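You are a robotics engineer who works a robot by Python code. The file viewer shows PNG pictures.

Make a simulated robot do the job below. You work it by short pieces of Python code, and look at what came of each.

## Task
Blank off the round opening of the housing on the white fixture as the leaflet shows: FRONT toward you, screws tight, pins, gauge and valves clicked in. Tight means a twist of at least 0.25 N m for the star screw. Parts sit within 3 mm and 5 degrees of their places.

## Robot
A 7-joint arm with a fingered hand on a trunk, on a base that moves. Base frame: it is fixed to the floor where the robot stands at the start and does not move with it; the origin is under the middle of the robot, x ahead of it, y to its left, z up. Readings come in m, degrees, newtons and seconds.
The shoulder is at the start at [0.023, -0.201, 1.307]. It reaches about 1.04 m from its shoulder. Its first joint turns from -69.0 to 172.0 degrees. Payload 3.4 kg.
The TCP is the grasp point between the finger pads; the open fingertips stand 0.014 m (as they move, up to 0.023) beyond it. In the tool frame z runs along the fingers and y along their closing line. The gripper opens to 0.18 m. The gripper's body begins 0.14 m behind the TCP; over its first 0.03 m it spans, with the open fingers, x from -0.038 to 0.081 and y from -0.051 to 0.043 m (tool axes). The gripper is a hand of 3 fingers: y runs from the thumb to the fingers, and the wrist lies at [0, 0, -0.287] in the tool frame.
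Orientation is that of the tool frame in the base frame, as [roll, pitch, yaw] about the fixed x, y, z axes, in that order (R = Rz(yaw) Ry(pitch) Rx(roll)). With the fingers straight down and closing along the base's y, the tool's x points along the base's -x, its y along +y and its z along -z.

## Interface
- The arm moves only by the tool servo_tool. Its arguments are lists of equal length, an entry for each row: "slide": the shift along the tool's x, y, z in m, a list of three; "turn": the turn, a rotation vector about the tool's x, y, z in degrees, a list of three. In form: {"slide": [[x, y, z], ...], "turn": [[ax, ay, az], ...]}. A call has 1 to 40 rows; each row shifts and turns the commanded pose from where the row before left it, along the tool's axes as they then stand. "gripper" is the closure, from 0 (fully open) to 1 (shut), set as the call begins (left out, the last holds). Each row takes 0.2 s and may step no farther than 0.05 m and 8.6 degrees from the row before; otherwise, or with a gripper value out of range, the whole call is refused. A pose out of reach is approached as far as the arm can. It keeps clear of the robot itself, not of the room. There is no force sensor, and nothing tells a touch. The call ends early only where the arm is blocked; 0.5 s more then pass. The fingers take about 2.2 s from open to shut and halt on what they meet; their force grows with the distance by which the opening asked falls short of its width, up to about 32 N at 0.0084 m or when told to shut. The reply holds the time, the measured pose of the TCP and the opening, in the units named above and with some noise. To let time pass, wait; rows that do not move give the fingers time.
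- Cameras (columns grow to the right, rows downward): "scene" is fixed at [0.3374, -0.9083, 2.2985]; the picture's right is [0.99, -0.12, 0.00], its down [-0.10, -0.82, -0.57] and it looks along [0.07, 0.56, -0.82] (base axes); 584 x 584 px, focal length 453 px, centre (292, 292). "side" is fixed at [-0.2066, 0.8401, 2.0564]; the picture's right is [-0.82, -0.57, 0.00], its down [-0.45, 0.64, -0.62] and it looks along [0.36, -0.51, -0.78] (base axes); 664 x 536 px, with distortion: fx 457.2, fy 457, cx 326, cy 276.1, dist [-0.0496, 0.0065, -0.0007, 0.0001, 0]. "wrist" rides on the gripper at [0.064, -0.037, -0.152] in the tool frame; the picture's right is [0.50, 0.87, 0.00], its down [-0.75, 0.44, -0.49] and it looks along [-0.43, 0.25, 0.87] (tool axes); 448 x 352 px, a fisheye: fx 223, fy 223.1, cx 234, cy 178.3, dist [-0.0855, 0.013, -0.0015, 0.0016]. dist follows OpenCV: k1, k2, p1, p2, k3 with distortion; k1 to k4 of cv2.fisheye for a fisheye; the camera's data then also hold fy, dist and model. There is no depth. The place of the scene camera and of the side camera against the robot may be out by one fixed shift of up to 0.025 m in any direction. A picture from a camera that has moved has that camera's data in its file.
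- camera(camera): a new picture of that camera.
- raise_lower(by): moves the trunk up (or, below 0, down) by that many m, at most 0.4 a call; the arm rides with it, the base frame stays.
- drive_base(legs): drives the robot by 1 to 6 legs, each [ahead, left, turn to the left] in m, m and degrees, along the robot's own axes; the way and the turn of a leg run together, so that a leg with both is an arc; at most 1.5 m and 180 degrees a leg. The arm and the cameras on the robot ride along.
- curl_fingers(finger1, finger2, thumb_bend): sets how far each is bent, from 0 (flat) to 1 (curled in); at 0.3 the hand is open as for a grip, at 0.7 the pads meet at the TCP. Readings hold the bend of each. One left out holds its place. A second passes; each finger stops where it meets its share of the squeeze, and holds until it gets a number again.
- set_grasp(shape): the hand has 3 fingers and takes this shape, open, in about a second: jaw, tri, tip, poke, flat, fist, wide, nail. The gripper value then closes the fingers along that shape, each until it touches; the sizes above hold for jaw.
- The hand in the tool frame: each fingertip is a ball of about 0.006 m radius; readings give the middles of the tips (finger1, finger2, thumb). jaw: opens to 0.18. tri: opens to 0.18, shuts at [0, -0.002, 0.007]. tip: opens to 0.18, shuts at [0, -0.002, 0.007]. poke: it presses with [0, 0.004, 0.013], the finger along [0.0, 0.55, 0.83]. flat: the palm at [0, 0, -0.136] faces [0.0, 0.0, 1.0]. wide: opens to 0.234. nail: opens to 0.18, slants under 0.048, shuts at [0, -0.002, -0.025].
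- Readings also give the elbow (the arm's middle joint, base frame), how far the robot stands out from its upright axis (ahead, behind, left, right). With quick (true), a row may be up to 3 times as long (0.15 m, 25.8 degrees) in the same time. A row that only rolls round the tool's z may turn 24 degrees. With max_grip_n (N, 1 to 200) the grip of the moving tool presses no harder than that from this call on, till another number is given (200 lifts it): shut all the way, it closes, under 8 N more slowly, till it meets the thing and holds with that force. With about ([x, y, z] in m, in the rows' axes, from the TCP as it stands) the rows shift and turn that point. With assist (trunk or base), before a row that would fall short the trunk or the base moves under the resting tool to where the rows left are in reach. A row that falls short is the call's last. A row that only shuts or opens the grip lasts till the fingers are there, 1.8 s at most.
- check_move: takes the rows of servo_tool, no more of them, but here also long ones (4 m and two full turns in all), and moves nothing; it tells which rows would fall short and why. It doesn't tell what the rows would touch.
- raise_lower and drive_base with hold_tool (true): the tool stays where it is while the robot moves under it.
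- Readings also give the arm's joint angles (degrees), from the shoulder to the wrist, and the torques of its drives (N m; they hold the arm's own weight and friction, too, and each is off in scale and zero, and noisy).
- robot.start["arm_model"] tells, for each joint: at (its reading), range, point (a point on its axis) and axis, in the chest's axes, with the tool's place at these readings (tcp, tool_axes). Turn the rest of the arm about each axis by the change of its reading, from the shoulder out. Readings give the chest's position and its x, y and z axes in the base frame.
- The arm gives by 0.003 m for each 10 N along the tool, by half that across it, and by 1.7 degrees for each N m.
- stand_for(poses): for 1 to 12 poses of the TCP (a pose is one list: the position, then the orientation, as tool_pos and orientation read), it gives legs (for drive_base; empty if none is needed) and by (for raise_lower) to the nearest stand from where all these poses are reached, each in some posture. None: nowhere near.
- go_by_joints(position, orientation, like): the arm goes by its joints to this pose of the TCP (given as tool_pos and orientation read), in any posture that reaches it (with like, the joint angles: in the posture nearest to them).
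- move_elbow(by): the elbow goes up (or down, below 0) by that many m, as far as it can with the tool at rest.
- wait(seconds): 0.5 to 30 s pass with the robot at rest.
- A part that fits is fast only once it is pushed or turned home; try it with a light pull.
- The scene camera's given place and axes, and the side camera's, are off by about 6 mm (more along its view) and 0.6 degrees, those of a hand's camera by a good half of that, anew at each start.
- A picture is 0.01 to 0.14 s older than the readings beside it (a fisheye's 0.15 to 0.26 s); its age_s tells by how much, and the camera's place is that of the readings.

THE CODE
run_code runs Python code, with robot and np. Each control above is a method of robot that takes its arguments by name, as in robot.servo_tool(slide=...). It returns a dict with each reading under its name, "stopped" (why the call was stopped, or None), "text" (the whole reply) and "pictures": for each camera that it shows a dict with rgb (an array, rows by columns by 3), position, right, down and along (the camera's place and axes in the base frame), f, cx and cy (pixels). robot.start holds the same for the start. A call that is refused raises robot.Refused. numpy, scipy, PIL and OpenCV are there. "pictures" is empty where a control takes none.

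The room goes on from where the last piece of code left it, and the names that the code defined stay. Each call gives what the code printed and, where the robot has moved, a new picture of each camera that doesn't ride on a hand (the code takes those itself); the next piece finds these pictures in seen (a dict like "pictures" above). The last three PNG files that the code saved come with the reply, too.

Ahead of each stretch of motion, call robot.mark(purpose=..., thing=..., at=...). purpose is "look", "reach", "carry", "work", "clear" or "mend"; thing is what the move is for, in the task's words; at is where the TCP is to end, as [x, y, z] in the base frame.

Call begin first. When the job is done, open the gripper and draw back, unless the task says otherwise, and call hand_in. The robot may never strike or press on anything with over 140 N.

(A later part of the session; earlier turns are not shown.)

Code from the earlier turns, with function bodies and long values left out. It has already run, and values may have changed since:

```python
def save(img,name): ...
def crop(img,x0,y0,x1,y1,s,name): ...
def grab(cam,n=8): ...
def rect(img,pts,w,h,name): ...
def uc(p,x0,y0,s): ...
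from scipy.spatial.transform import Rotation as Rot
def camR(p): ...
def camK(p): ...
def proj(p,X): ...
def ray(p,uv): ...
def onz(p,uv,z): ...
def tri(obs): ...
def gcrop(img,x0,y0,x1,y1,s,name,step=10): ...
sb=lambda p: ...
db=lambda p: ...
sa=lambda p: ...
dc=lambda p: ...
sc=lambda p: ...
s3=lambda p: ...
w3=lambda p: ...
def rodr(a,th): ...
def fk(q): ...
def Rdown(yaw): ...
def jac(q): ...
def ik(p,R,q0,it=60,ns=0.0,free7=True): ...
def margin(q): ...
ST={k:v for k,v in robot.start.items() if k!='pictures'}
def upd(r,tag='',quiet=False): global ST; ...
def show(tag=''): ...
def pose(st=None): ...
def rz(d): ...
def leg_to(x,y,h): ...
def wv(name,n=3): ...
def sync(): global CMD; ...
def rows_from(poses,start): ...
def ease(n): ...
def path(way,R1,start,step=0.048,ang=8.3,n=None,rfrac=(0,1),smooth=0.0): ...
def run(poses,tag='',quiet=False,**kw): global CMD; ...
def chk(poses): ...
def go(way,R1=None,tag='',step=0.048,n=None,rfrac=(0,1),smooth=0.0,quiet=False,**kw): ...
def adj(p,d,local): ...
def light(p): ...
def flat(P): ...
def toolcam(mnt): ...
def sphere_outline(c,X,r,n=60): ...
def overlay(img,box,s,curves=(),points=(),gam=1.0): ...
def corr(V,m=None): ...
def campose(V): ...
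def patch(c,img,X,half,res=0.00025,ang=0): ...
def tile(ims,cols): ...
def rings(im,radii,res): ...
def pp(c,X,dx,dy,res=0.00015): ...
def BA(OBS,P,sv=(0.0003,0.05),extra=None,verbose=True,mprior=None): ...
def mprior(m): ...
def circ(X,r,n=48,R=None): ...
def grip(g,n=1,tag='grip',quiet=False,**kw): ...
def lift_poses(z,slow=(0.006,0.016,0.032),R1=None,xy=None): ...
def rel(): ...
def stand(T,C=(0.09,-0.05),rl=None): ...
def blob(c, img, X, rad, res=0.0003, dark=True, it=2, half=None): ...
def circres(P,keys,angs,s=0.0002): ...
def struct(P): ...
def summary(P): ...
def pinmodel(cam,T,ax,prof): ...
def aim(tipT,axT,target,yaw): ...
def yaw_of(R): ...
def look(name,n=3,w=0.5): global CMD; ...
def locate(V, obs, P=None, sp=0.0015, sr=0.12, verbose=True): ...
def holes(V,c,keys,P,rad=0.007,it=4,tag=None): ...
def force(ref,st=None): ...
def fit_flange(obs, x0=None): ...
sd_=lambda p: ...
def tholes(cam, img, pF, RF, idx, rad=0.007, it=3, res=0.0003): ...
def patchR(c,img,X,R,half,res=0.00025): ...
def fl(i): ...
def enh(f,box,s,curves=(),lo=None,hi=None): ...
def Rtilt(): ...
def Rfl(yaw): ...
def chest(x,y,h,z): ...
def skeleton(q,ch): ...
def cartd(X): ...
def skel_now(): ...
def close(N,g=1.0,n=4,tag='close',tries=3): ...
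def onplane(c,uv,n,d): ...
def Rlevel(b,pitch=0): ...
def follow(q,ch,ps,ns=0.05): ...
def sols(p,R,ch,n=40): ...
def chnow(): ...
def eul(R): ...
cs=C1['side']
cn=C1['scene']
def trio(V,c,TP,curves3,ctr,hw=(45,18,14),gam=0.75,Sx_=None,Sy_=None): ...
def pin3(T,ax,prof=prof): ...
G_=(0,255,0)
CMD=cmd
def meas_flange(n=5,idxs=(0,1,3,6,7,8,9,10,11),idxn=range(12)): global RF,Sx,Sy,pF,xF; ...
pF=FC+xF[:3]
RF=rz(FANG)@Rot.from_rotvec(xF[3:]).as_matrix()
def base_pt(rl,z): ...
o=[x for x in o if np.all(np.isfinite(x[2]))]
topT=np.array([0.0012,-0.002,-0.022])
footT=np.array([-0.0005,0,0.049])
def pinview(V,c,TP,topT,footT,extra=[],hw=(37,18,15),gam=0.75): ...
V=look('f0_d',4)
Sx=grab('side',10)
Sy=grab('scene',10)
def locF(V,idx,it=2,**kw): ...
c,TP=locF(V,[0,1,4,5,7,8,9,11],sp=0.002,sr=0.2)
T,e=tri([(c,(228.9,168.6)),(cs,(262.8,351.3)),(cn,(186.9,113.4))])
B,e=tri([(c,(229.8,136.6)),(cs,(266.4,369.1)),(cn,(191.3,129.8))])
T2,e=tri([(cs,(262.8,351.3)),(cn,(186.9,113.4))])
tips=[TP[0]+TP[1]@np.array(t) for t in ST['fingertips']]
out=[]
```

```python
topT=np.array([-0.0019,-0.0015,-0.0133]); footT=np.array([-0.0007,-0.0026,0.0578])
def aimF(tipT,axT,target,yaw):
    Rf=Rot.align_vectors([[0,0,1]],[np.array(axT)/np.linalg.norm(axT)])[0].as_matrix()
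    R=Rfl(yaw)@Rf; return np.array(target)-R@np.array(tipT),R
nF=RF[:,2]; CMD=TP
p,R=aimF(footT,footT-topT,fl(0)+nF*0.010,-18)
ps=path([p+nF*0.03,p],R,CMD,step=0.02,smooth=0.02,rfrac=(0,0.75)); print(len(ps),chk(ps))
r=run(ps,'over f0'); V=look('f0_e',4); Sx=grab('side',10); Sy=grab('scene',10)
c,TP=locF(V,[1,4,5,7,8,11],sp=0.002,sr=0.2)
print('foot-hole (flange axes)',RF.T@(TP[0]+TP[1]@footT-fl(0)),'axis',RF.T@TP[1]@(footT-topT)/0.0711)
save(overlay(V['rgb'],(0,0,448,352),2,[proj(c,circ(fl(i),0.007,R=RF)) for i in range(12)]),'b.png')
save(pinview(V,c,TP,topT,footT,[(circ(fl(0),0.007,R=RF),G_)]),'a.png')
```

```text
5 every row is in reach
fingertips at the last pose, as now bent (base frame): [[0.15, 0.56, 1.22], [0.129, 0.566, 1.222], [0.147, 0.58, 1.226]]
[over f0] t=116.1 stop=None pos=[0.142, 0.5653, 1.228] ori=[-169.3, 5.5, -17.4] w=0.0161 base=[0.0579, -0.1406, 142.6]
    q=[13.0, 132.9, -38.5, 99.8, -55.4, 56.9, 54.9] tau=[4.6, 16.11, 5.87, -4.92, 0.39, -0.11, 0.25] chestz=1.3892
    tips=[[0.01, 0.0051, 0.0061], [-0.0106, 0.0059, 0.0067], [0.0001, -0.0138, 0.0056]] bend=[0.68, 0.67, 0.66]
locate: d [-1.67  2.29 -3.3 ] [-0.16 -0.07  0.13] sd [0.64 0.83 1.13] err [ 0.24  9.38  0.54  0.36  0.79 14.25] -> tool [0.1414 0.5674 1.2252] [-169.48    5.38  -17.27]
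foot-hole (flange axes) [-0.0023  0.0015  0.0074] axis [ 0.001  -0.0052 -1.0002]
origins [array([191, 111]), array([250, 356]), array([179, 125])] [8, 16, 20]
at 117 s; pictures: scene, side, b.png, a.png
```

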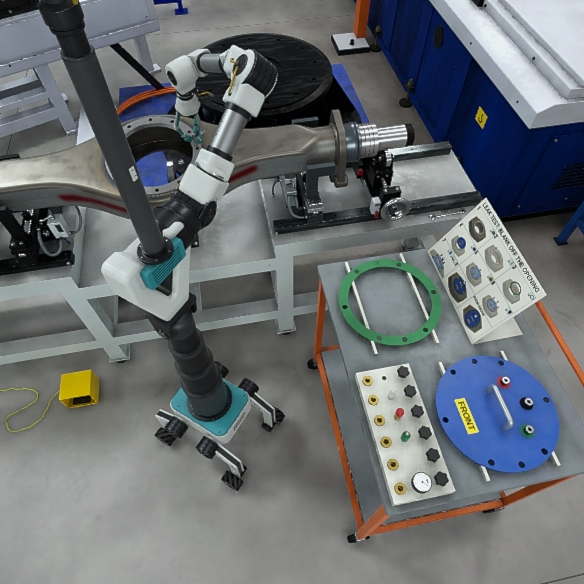

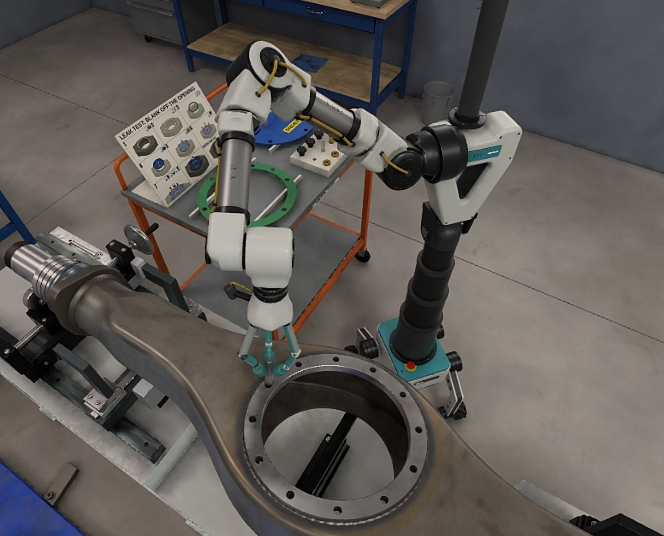

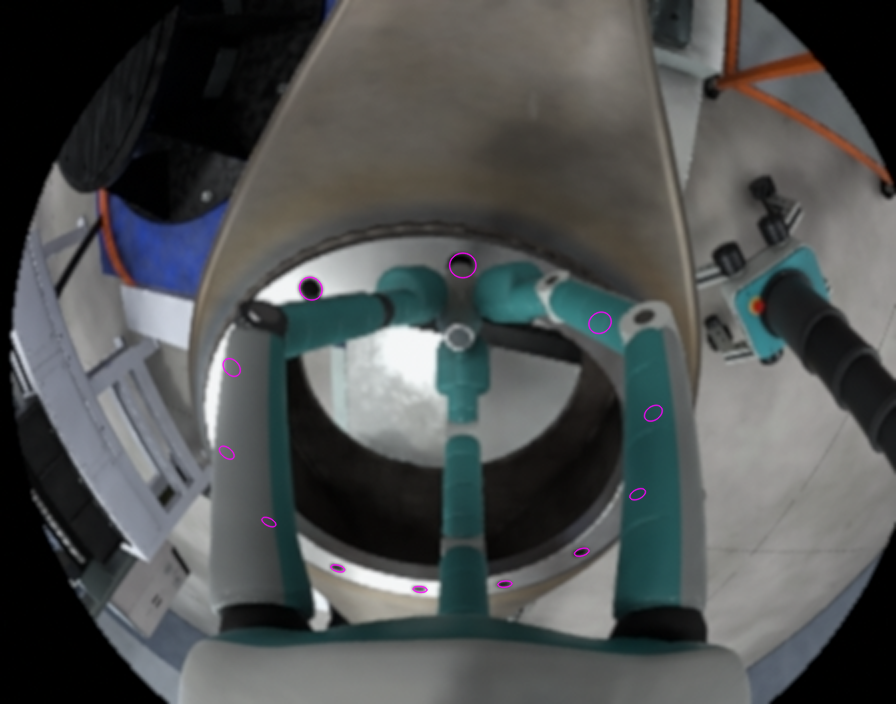

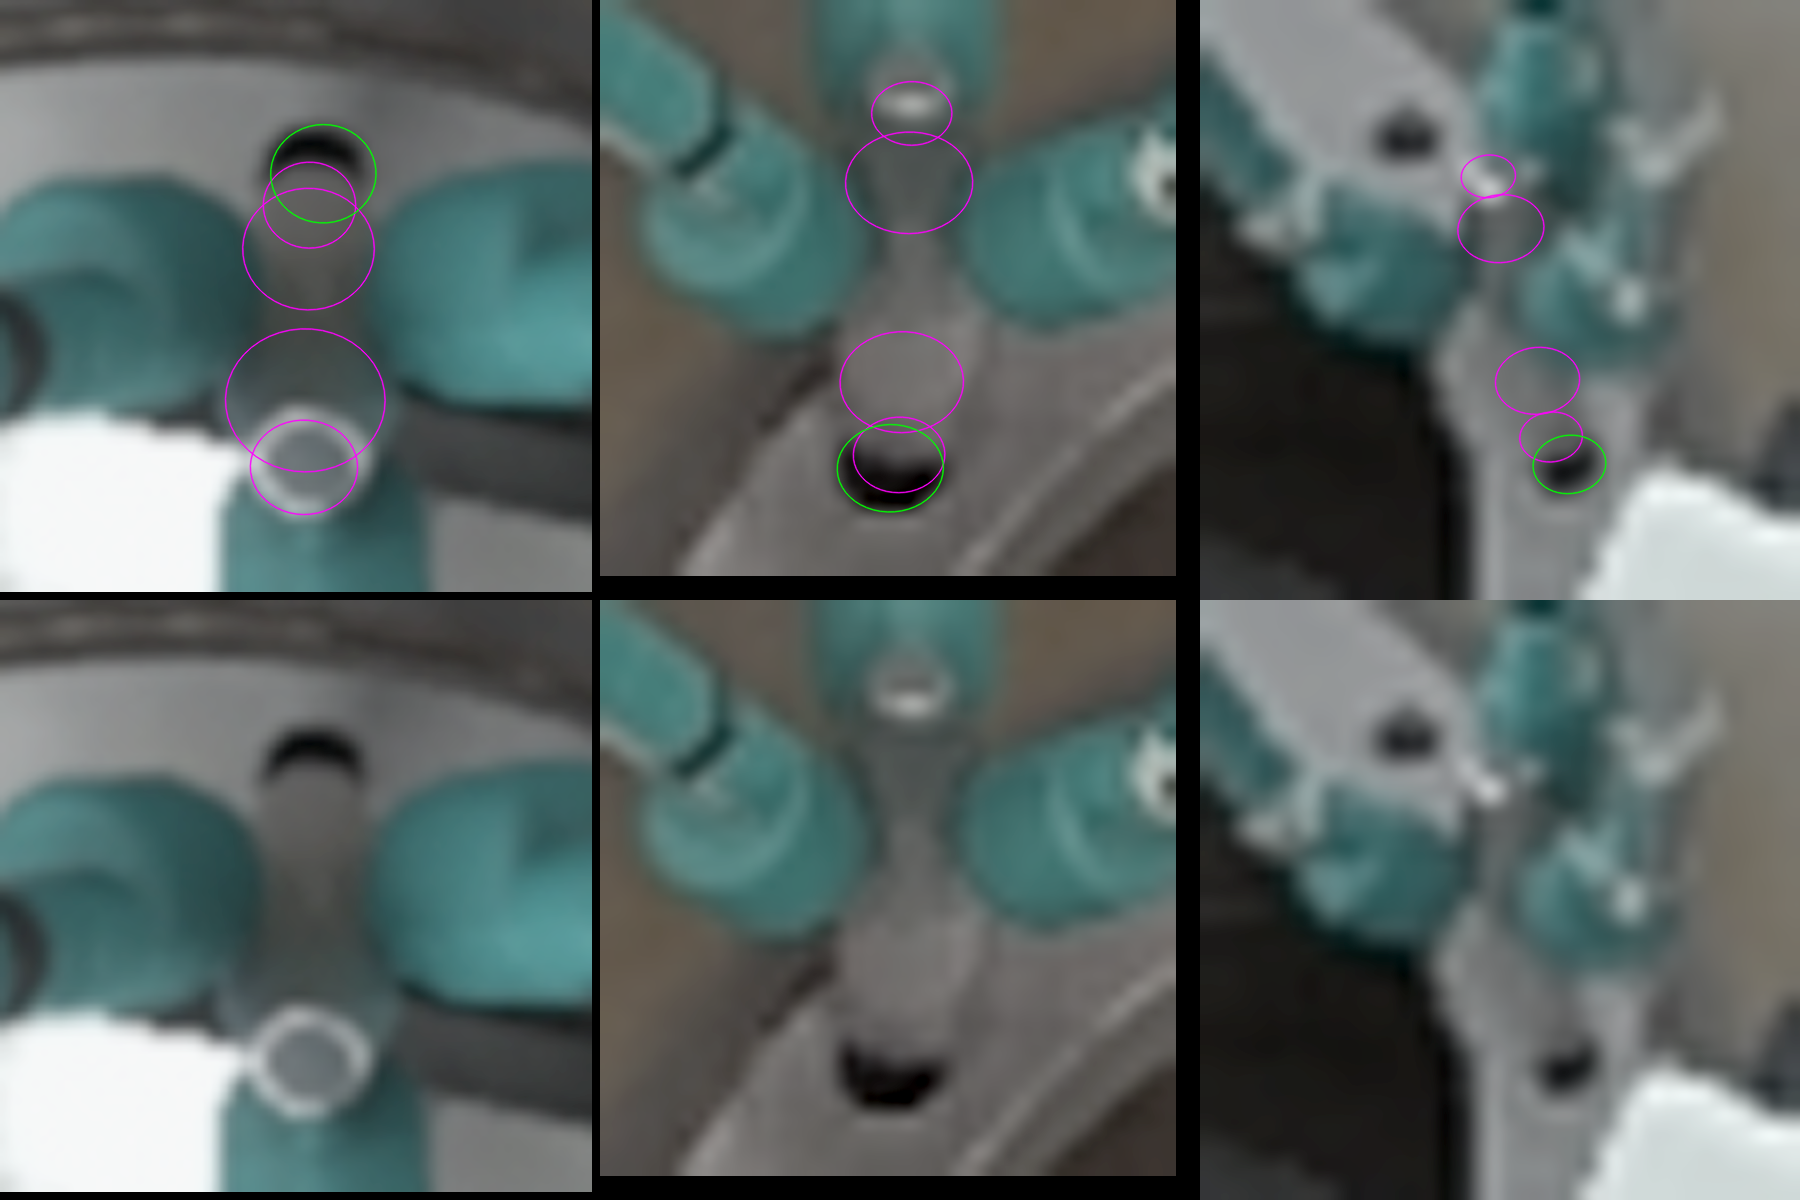

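```python
def hole_q(cam,img,X,R,rad,res=0.0003,it=4,dark=True):
    g=img.mean(2).astype(np.float32); X0=np.array(X,float); X=X0.copy()
    for _ in range(it):
        pt=patchR(cam,g,X,R,rad*2,res); n=pt.shape[0]//2; yy,xx=np.mgrid[-n:n+1,-n:n+1]*res; rr=np.hypot(xx,yy)
        ring=pt[(rr>rad*1.4)&(rr<rad*1.85)]; bg=np.median(ring); d=bg-pt; pk=np.percentile(d[rr<rad*1.3],85)
        if pk<0.15*bg: return None
        w=np.clip((d/pk-0.25)/0.3,0,1)*(rr<rad*1.85)
        X=X+R@np.array([(w*xx).sum()/w.sum(),-(w*yy).sum()/w.sum(),0])
    r_=np.sqrt(w.sum()/np.pi)*res; spread=(np.percentile(ring,97)-np.percentile(ring,3))/pk
    col=patchR(cam,img.astype(np.float32),X,R,rad*2,res); teal=((col[...,1]-col[...,0])>0.3*col[...,1])&((col[...,1]-col[...,2])>-0.1*col[...,1])&(col[...,1]>40)
    if not(0.75<r_/rad<1.3) or spread>0.75 or np.linalg.norm(X-X0)>0.009: return None
    return X,r_,spread,teal[rr<rad*1.6].mean()
def locF(V,idx=range(12),rad=0.007,off=0.0,it=2,sp=0.0015,sr=0.15,extra=[]):
    c=corr(V)
    for k in range(it):
        o=[]; used=[]
        for i in idx:
            X=fl(i)+RF[:,2]*off; u=proj(c,X)[0]
            if not(8<u[0]<440 and 8<u[1]<305): continue
            h=hole_q(c,V['f32'],X,RF,rad)
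            if h is not None and h[3]<0.05: o.append((X,proj(c,h[0])[0],0.3)); used.append(i)
        if k==it-1: print('holes',used)
        if len(o)+len(extra)==0: return c,campose(V)
        c,TP=locate(V,o+extra,verbose=(k==it-1),sp=sp,sr=sr)
    return c,TP
c,TP=locF(V,extra=[(fl(0),uc((314,179),191,111,8),0.4)])
print('foot-hole (flange axes)',RF.T@(TP[0]+TP[1]@footT-fl(0)))
Bf,e=tri([(c,uc((313,204),191,111,8)),(cs,uc((298,434),250,356,16))]); print('direct',RF.T@(Bf-fl(0)),e,TP[1].T@(Bf-TP[0]))
save(pinview(V,c,TP,topT,footT,[(circ(fl(0),0.007,R=RF),G_)])[:600],'a.png')
```

```text
holes [5, 6, 7, 8]
locate: d [-0.15  0.72 -2.01] [ 0.04 -0.12  0.07] sd [0.51 0.45 1.05] err [0.19 0.13 0.25 0.04 0.13] -> tool [0.143  0.5658 1.2264] [-169.28    5.4   -17.32]
foot-hole (flange axes) [-0.0009  0.0004  0.0091]
direct [-0.0008 -0.0002  0.0078] [0.0001 0.0001] [-0.0004 -0.0021  0.0591]
origins [array([191, 111]), array([250, 355]), array([180, 125])] [8, 16, 20]
at 117 s; pictures: a.png
```

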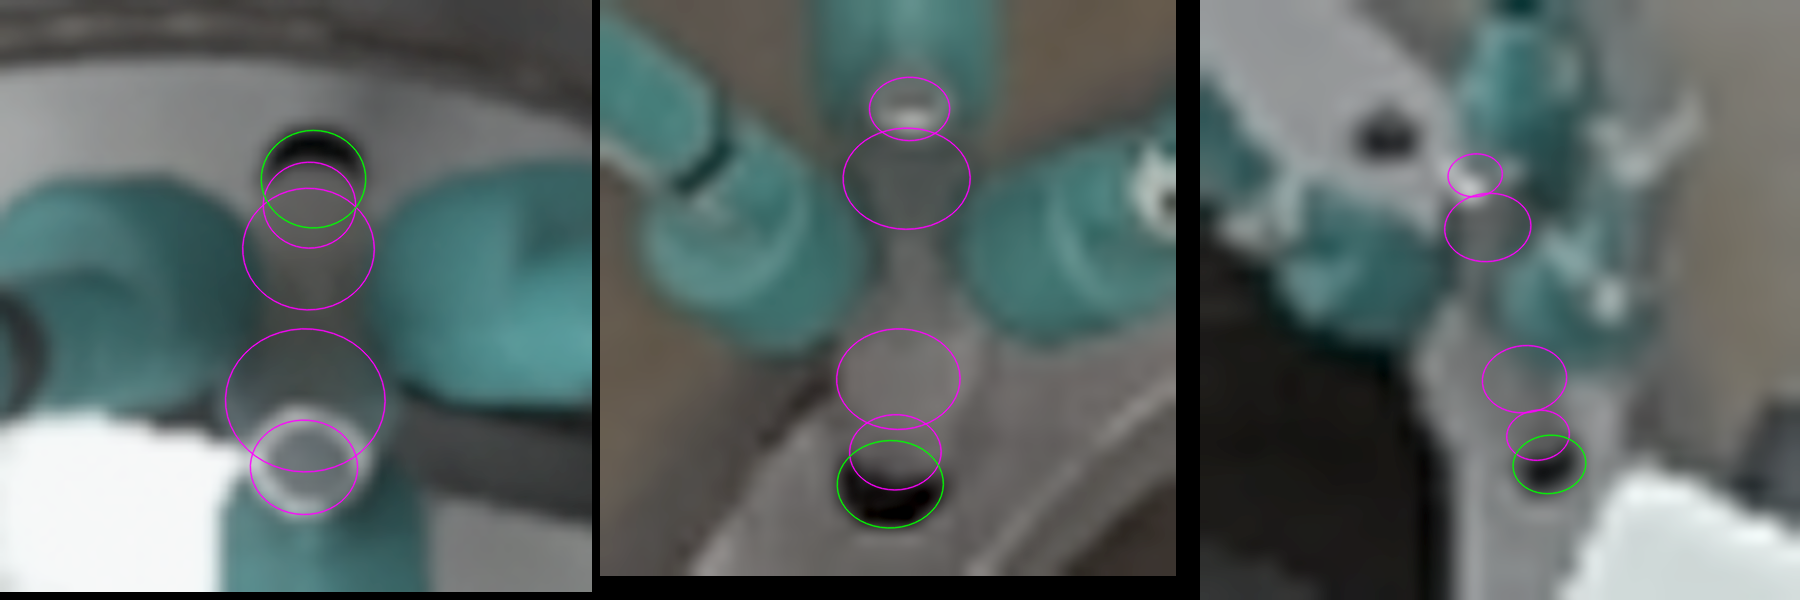

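```python
robot.mark(purpose='work',thing='first guide pin',at=(fl(0)+nF*0.04).tolist())
CMD=TP; REF=dict(ST); p,R=CMD; p1=p+RF@[0.00085,-0.0001,0]
r=run([(p1-nF*d,R) for d in (0.003,0.007,0.010,0.0125)],'enter'); f=force(REF); print('F',RF.T@f[:3],'cmd',CMD[0])
if RF[:,2]@f[:3]<4 and np.linalg.norm(f[:3])<6:
    r=run([(p1-nF*d,R) for d in (0.016,0.019,0.022)],'deeper'); f=force(REF); print('F',RF.T@f[:3],'cmd',CMD[0])
V=wv('tmp',3); c=corr(V); o=meas_flange(4,idxs=(1,3,6,7,8,9,10),idxn=(1,2,3,4))
save(pinview(V,c,campose(V),topT,footT,[(circ(fl(0),0.007,R=RF),G_)]),'a.png')
```

```text
[enter] t=117.8 stop=None pos=[0.1417, 0.5675, 1.2161] ori=[-169.3, 5.5, -17.4] w=0.0161 base=[0.058, -0.1406, 142.6]
    q=[12.3, 132.0, -38.9, 99.8, -56.1, 55.7, 55.3] tau=[4.92, 16.35, 5.65, -4.26, 0.32, -0.26, 0.24] chestz=1.3892
    tips=[[0.01, 0.0051, 0.0061], [-0.0106, 0.0059, 0.0067], [0.0001, -0.0138, 0.0056]] bend=[0.68, 0.67, 0.66]
F [ 0.5044 -0.2307  0.7471] cmd [0.1436 0.5684 1.2142]
[deeper] t=119.0 stop=None pos=[0.1427, 0.5703, 1.2091] ori=[-169.3, 5.4, -17.4] w=0.016 base=[0.058, -0.1406, 142.6]
    q=[11.6, 131.4, -39.0, 99.7, -56.6, 54.9, 55.6] tau=[4.91, 15.1, 4.79, -4.28, 0.3, -0.15, 0.16] chestz=1.3878
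    tips=[[0.01, 0.0051, 0.0061], [-0.0106, 0.0059, 0.0067], [0.0001, -0.0138, 0.0056]] bend=[0.68, 0.67, 0.66]
F [0.3853 0.1113 2.341 ] cmd [0.1435 0.5705 1.2049]
flange shift(local) [  0.1 -18.2  -2.5] rot [12.63 -0.11 -0.02] rms 0.21
11 holes; f0 [0.1419 0.5816 1.1614]
origins [array([191, 111]), array([250, 360]), array([180, 128])] [8, 16, 20]
at 119 s; pictures: scene, side, a.png
```

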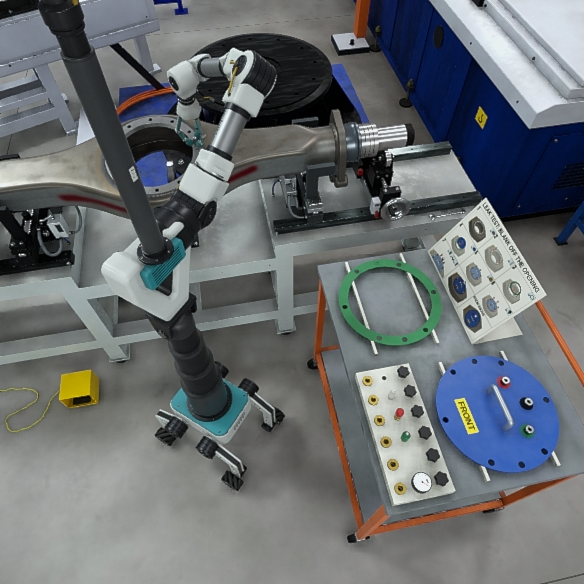

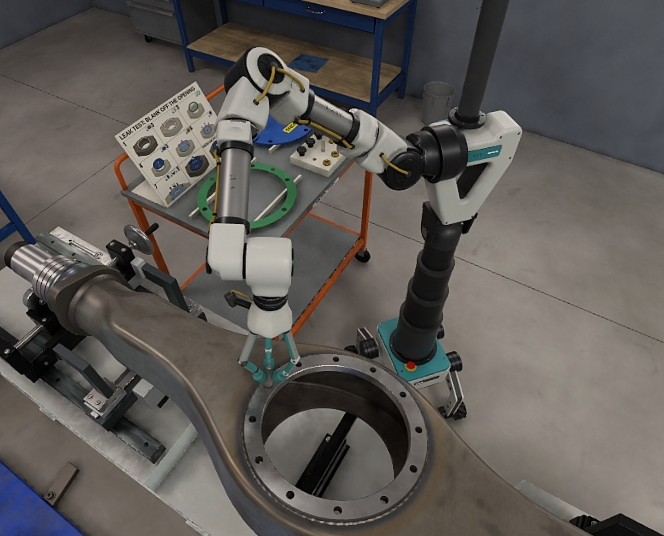

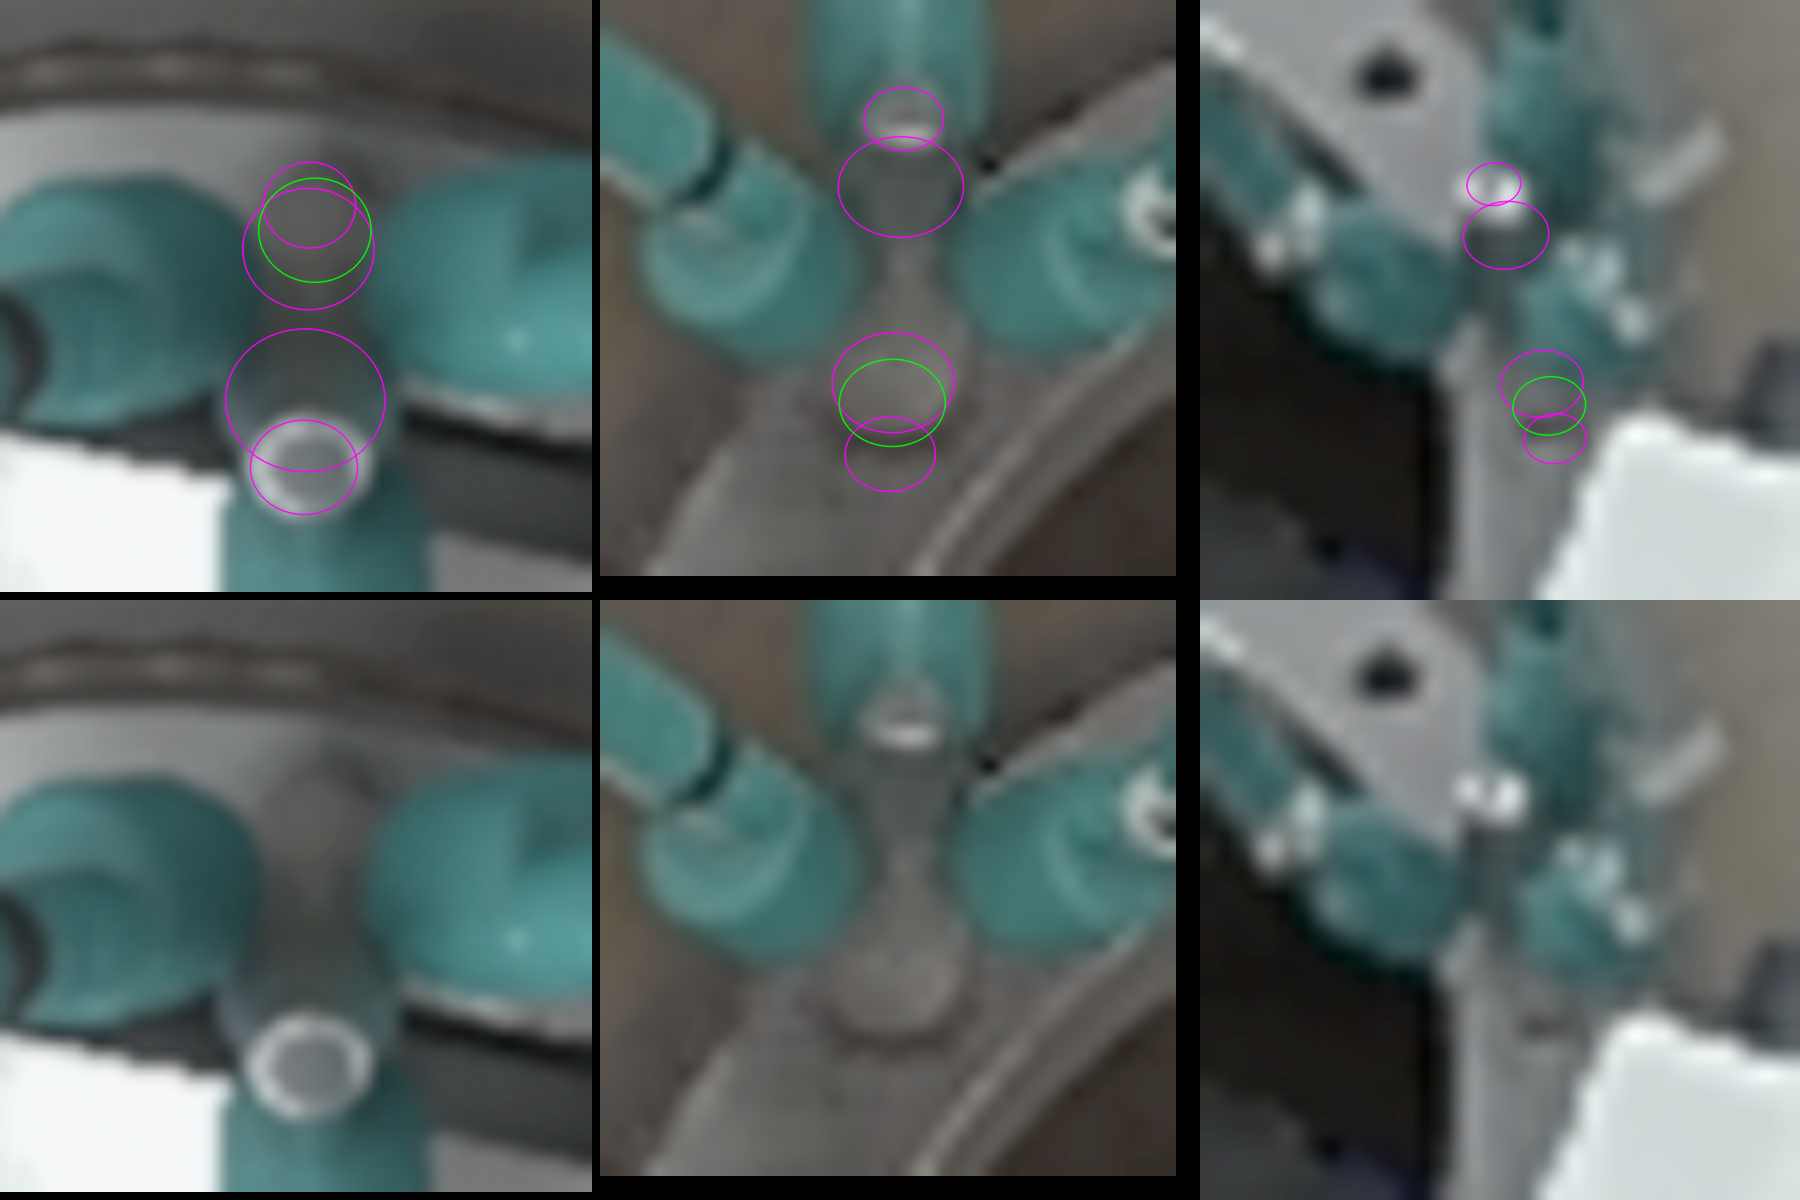

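```python
def status(tag=''):
    f=force(REF); p_=np.array(ST['tool_pos']); print(tag,'F(fl)',(RF.T@f[:3]).round(1),'M',(RF.T@f[3:]).round(2),'h meas',round((p_-fl(0))@nF*1000,1),'h cmd',round((CMD[0]-fl(0))@nF*1000,1),ST['fingertips'],ST['grip_width'])
status()
r=run([(p1-nF*d,R) for d in (0.024,0.026,0.028,0.030)],'press',quiet=True,max_grip_n=13); status()
V=wv('tmp',3); c=corr(V); Sx=grab('side',6); Sy=grab('scene',6)
Th=fl(0)+nF*0.056
save(np.vstack([trio(V,c,CMD,pin3(Th,-nF),fl(0)+nF*0.02,hw=(37,18,15)),trio(V,c,CMD,[],fl(0)+nF*0.02,hw=(37,18,15))]),'a.png')
```

```text
F(fl) [0.4 0.1 2.3] M [-0.01 -0.03 -0.04] h meas 49.0 h cmd 44.9 [[0.01, 0.0051, 0.0061], [-0.0106, 0.0059, 0.0067], [0.0001, -0.0138, 0.0056]] 0.016
 F(fl) [ 0.  -0.8  9.4] M [-0.02 -0.   -0.02] h meas 45.1 h cmd 36.9 [[0.0102, 0.0046, 0.0063], [-0.0115, 0.0052, 0.0063], [0.0001, -0.0138, 0.0056]] 0.0185
at 120 s; pictures: scene, side, a.png
```

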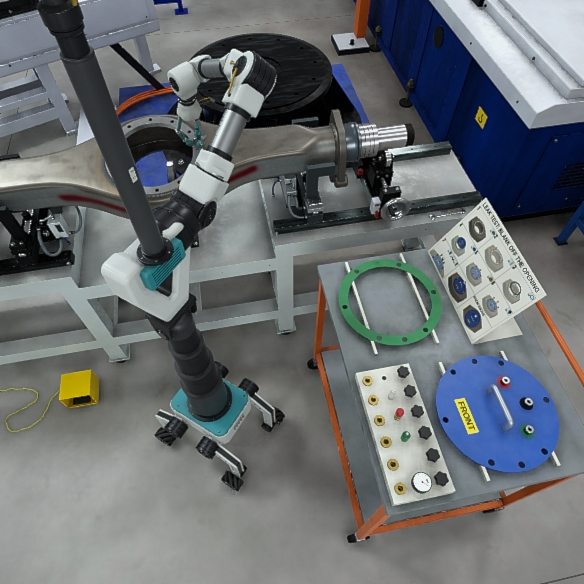

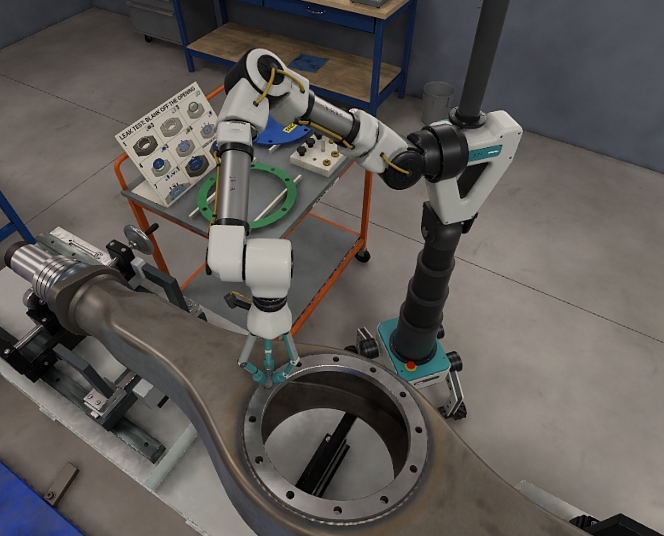

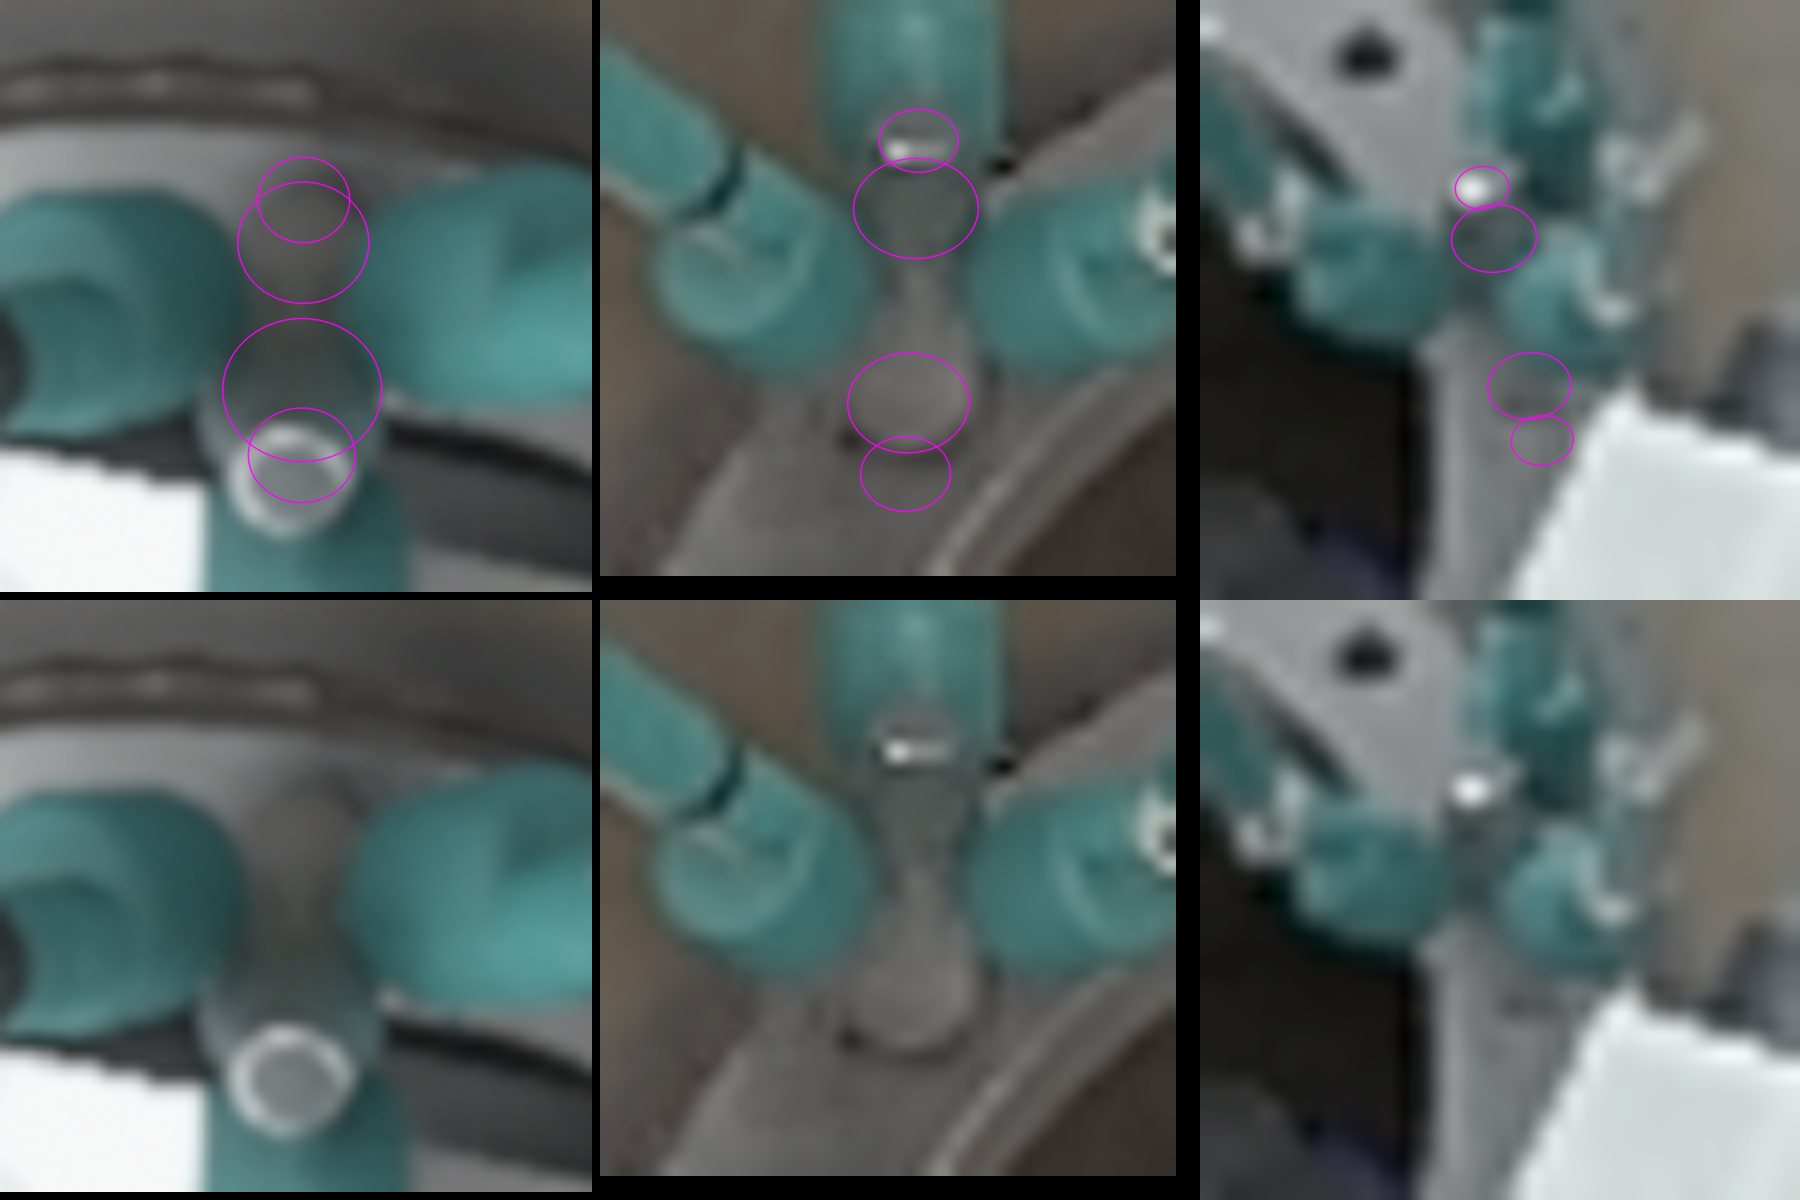

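```python
r=run([(p1-nF*d,R) for d in (0.032,0.034,0.036)],'press',quiet=True); status('press')
Va=wv('tmp',2); Sa=grab('side',4)
r=run([(p1-nF*d,R) for d in (0.031,0.026,0.022,0.019)],'pull',quiet=True); status('pull')
V=wv('tmp',2); Sx=grab('side',4)
save(tile([overlay(Va['rgb'],(195,115,270,190),7,gam=0.75),overlay(V['rgb'],(195,115,270,190),7,gam=0.75),overlay(Sa['rgb'],(249,360,287,398),14,[proj(cs,x) for x in pin3(Th,-nF)],gam=0.75),overlay(Sx['rgb'],(249,360,287,398),14,[proj(cs,x) for x in pin3(Th,-nF)],gam=0.75)],2),'a.png')
```

```text
press F(fl) [ 0.6 -1.3 12.5] M [-0.06  0.05  0.05] h meas 40.7 h cmd 30.9 [[0.0102, 0.0046, 0.0063], [-0.0115, 0.0052, 0.0063], [0.0001, -0.0138, 0.0056]] 0.0183
pull F(fl) [-0.1  0.1 -3.7] M [-0.05  0.01 -0.03] h meas 48.7 h cmd 47.9 [[0.0103, 0.0046, 0.0063], [-0.0111, 0.0046, 0.0075], [-0.0003, -0.0128, 0.0062]] 0.0169
at 122 s; pictures: scene, side, a.png
```

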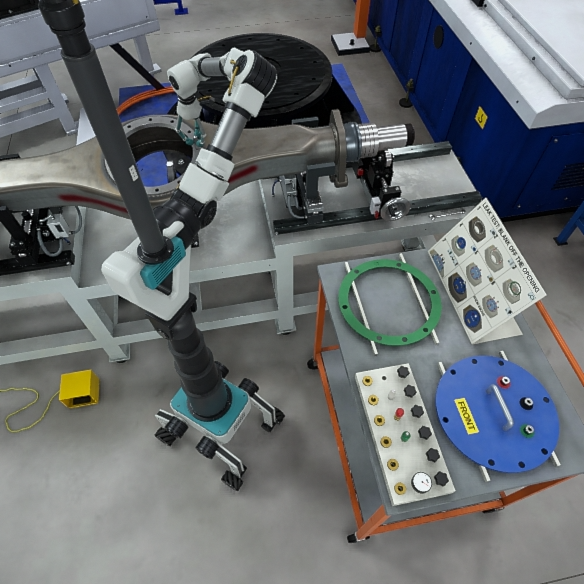

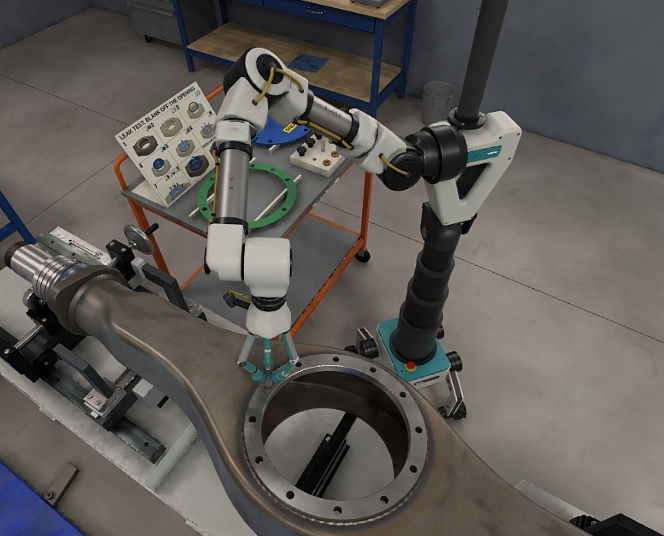

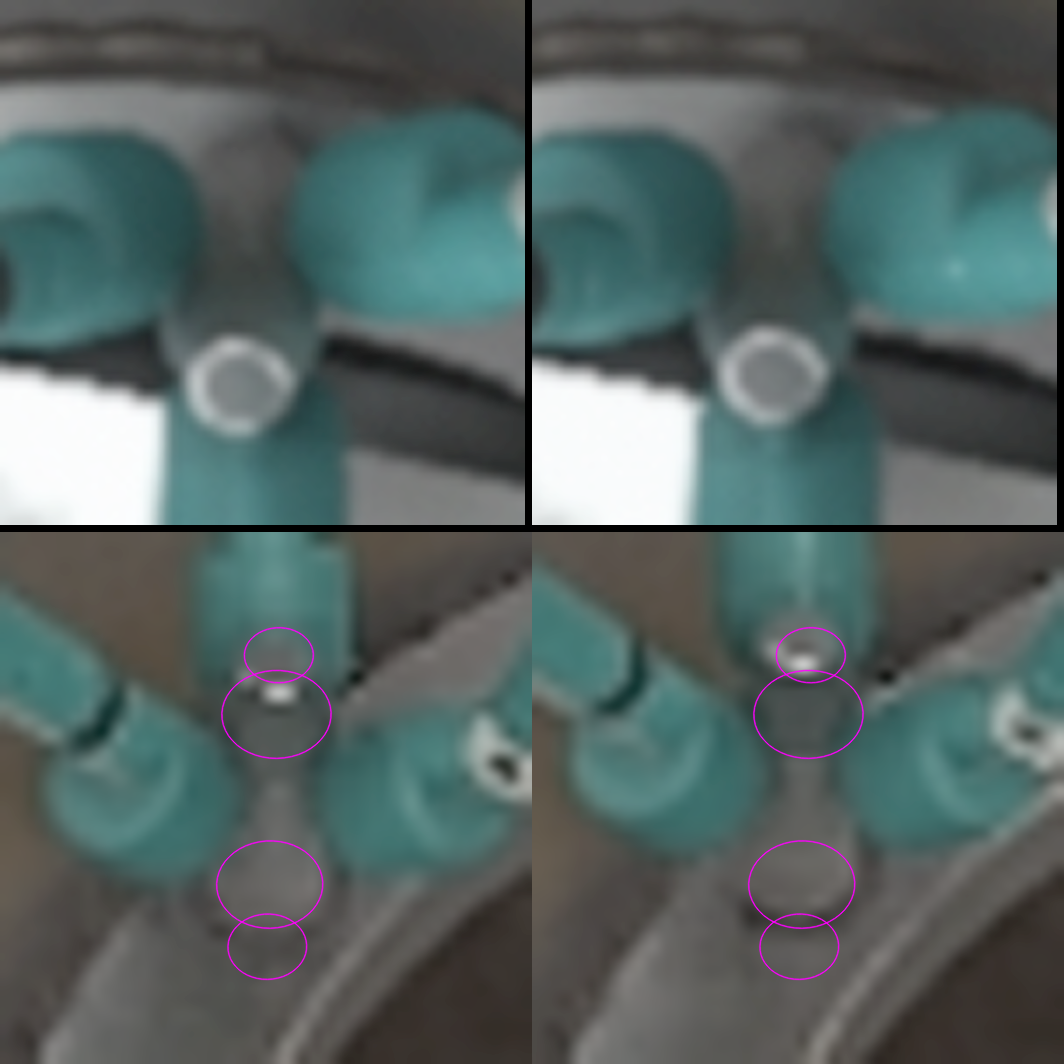

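```python
r=run([(p1-nF*d,R) for d in (0.014,0.008,0.005)],'clear',quiet=True); status('clear')
r=run([(p1-nF*d,R) for d in (0.009,0.013,0.017,0.021)],'in',quiet=True); status('in')
ims=[]
for d in (0.024,0.027,0.030,0.033,0.036,0.039,0.042):
    r=run([(p1-nF*d,R)],'press',quiet=True); status(str(d))
    Sx=grab('side',3); ims.append(overlay(Sx['rgb'],(254,362,282,394),14,[proj(cs,x) for x in pin3(Th,-nF)],gam=0.75))
    if RF[:,2]@force(REF)[:3]>22: break
save(tile(ims,4),'a.png')
```

```text
clear F(fl) [-0.3  0.3 -1.6] M [-0.   -0.04 -0.03] h meas 65.0 h cmd 61.9 [[0.0103, 0.0046, 0.0063], [-0.0111, 0.0046, 0.0075], [-0.0003, -0.0128, 0.0062]] 0.0169
in F(fl) [ 0.2 -0.4  2.8] M [-0.03  0.01 -0.  ] h meas 49.1 h cmd 45.9 [[0.0099, 0.0045, 0.0053], [-0.0119, 0.0048, 0.0061], [0.0, -0.0149, 0.0062]] 0.0172
0.024 F(fl) [ 0.1 -0.   3.9] M [-0.03 -0.   -0.02] h meas 48.1 h cmd 42.9 [[0.0099, 0.0045, 0.0053], [-0.0119, 0.0048, 0.0061], [0.0, -0.0149, 0.0062]] 0.0184
0.027 F(fl) [0.2 0.2 6.7] M [-0.03  0.01 -0.02] h meas 47.1 h cmd 39.9 [[0.0099, 0.0045, 0.0053], [-0.0119, 0.0048, 0.0061], [0.0, -0.0149, 0.0062]] 0.0177
0.03 F(fl) [ 0.3 -0.2  9.3] M [-0.02  0.   -0.05] h meas 43.8 h cmd 36.9 [[0.0099, 0.0045, 0.0053], [-0.0119, 0.0048, 0.0061], [0.0, -0.0149, 0.0062]] 0.0184
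0.033 F(fl) [ 0.3 -0.   8. ] M [-0.06  0.03  0.01] h meas 41.2 h cmd 33.9 [[0.0099, 0.0045, 0.0053], [-0.0119, 0.0048, 0.0061], [0.0, -0.0149, 0.0062]] 0.0179
0.036 F(fl) [ 0.4 -0.4 11.7] M [-0.04 -0.   -0.03] h meas 40.8 h cmd 30.9 [[0.0099, 0.0045, 0.0053], [-0.0119, 0.0048, 0.0061], [0.0, -0.0149, 0.0062]] 0.0183
0.039 F(fl) [ 0.7  0.5 15.1] M [-0.05 -0.02 -0.07] h meas 40.4 h cmd 27.9 [[0.0099, 0.0045, 0.0053], [-0.0119, 0.0048, 0.0061], [0.0, -0.0149, 0.0062]] 0.0184
0.042 F(fl) [ 0.8  0.1 20.1] M [-0.03 -0.01  0.  ] h meas 39.9 h cmd 24.9 [[0.0099, 0.0045, 0.0053], [-0.0119, 0.0048, 0.0061], [0.0, -0.0149, 0.0062]] 0.0186
at 131 s; pictures: scene, side, a.png
```

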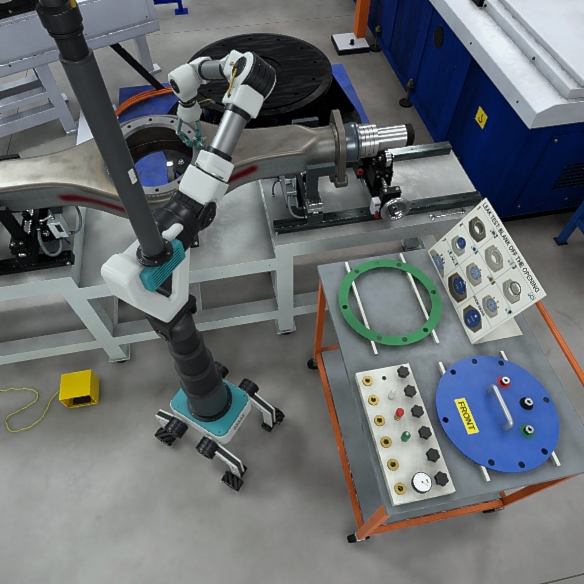

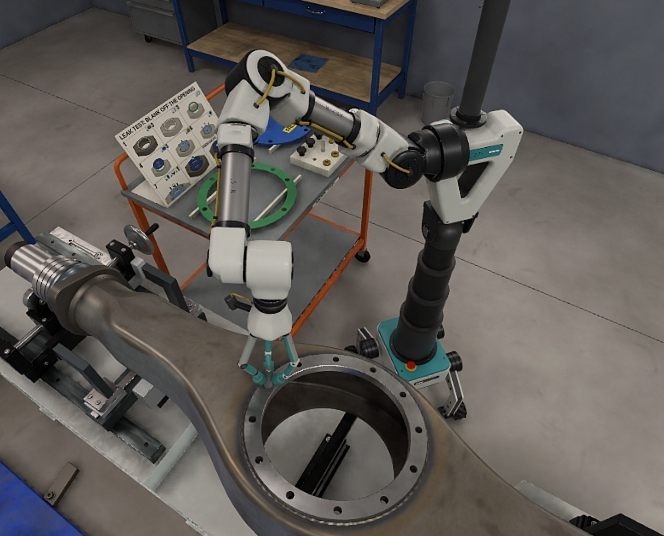

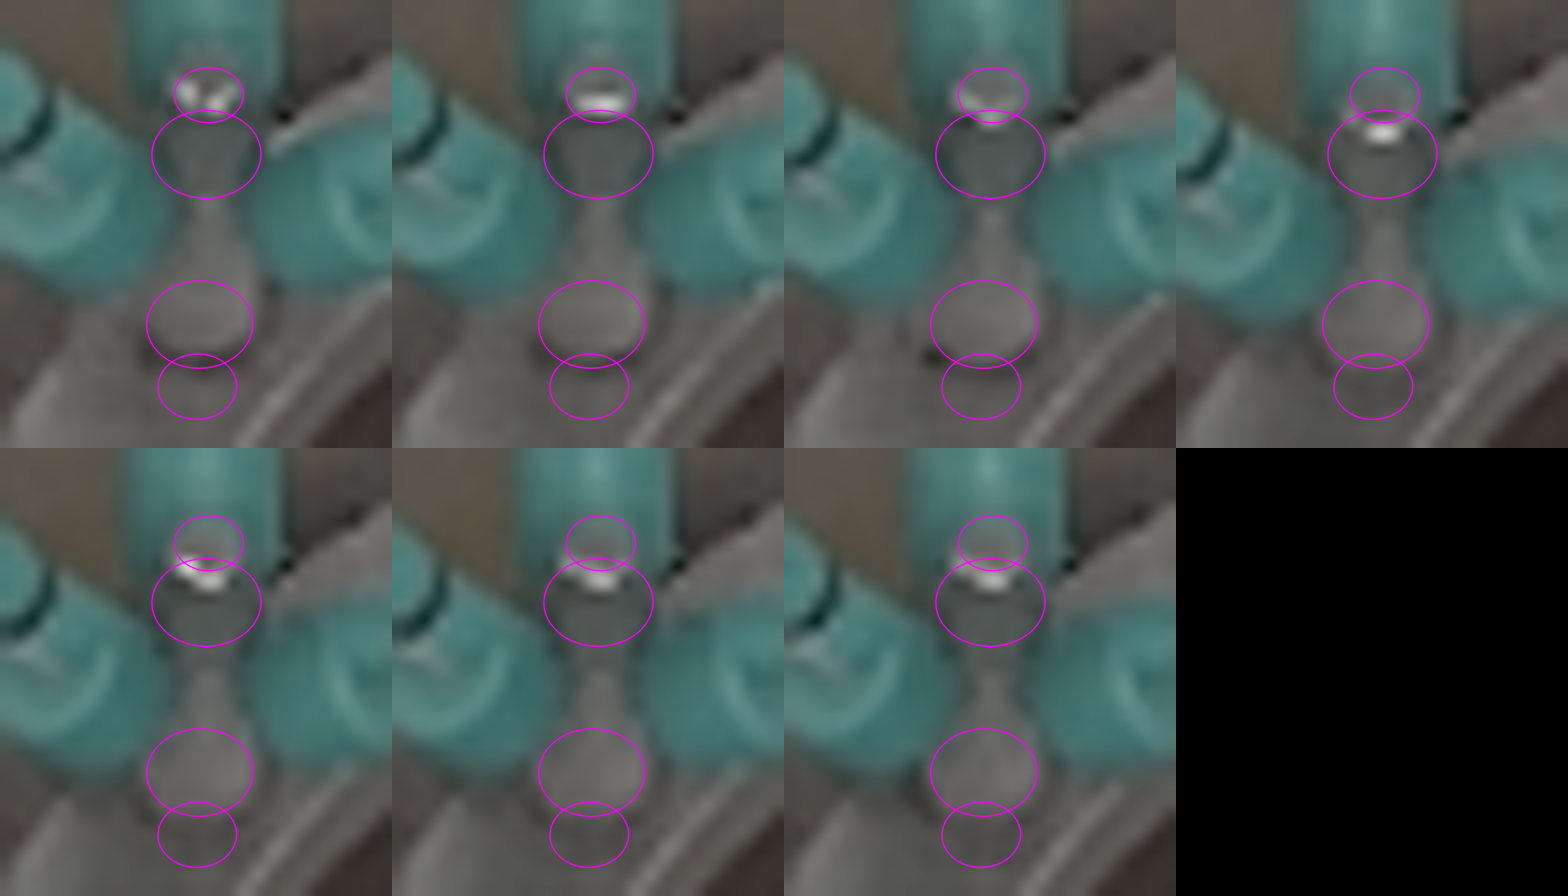

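```python
r=run([(p1-nF*d,R) for d in (0.036,0.030,0.027,0.0255)],'pull',quiet=True); status('pull')
Sx=grab('side',3); save(tile([ims[-1],overlay(Sx['rgb'],(254,362,282,394),14,[proj(cs,x) for x in pin3(Th,-nF)],gam=0.75)],2),'a.png')
```

```text
pull F(fl) [-0.3  0.4 -4.9] M [-0.06  0.04  0.02] h meas 42.4 h cmd 41.4 [[0.0099, 0.0053, 0.0064], [-0.0112, 0.0055, 0.0073], [-0.0008, -0.0135, 0.006]] 0.0173
at 132 s; pictures: scene, side, a.png
```

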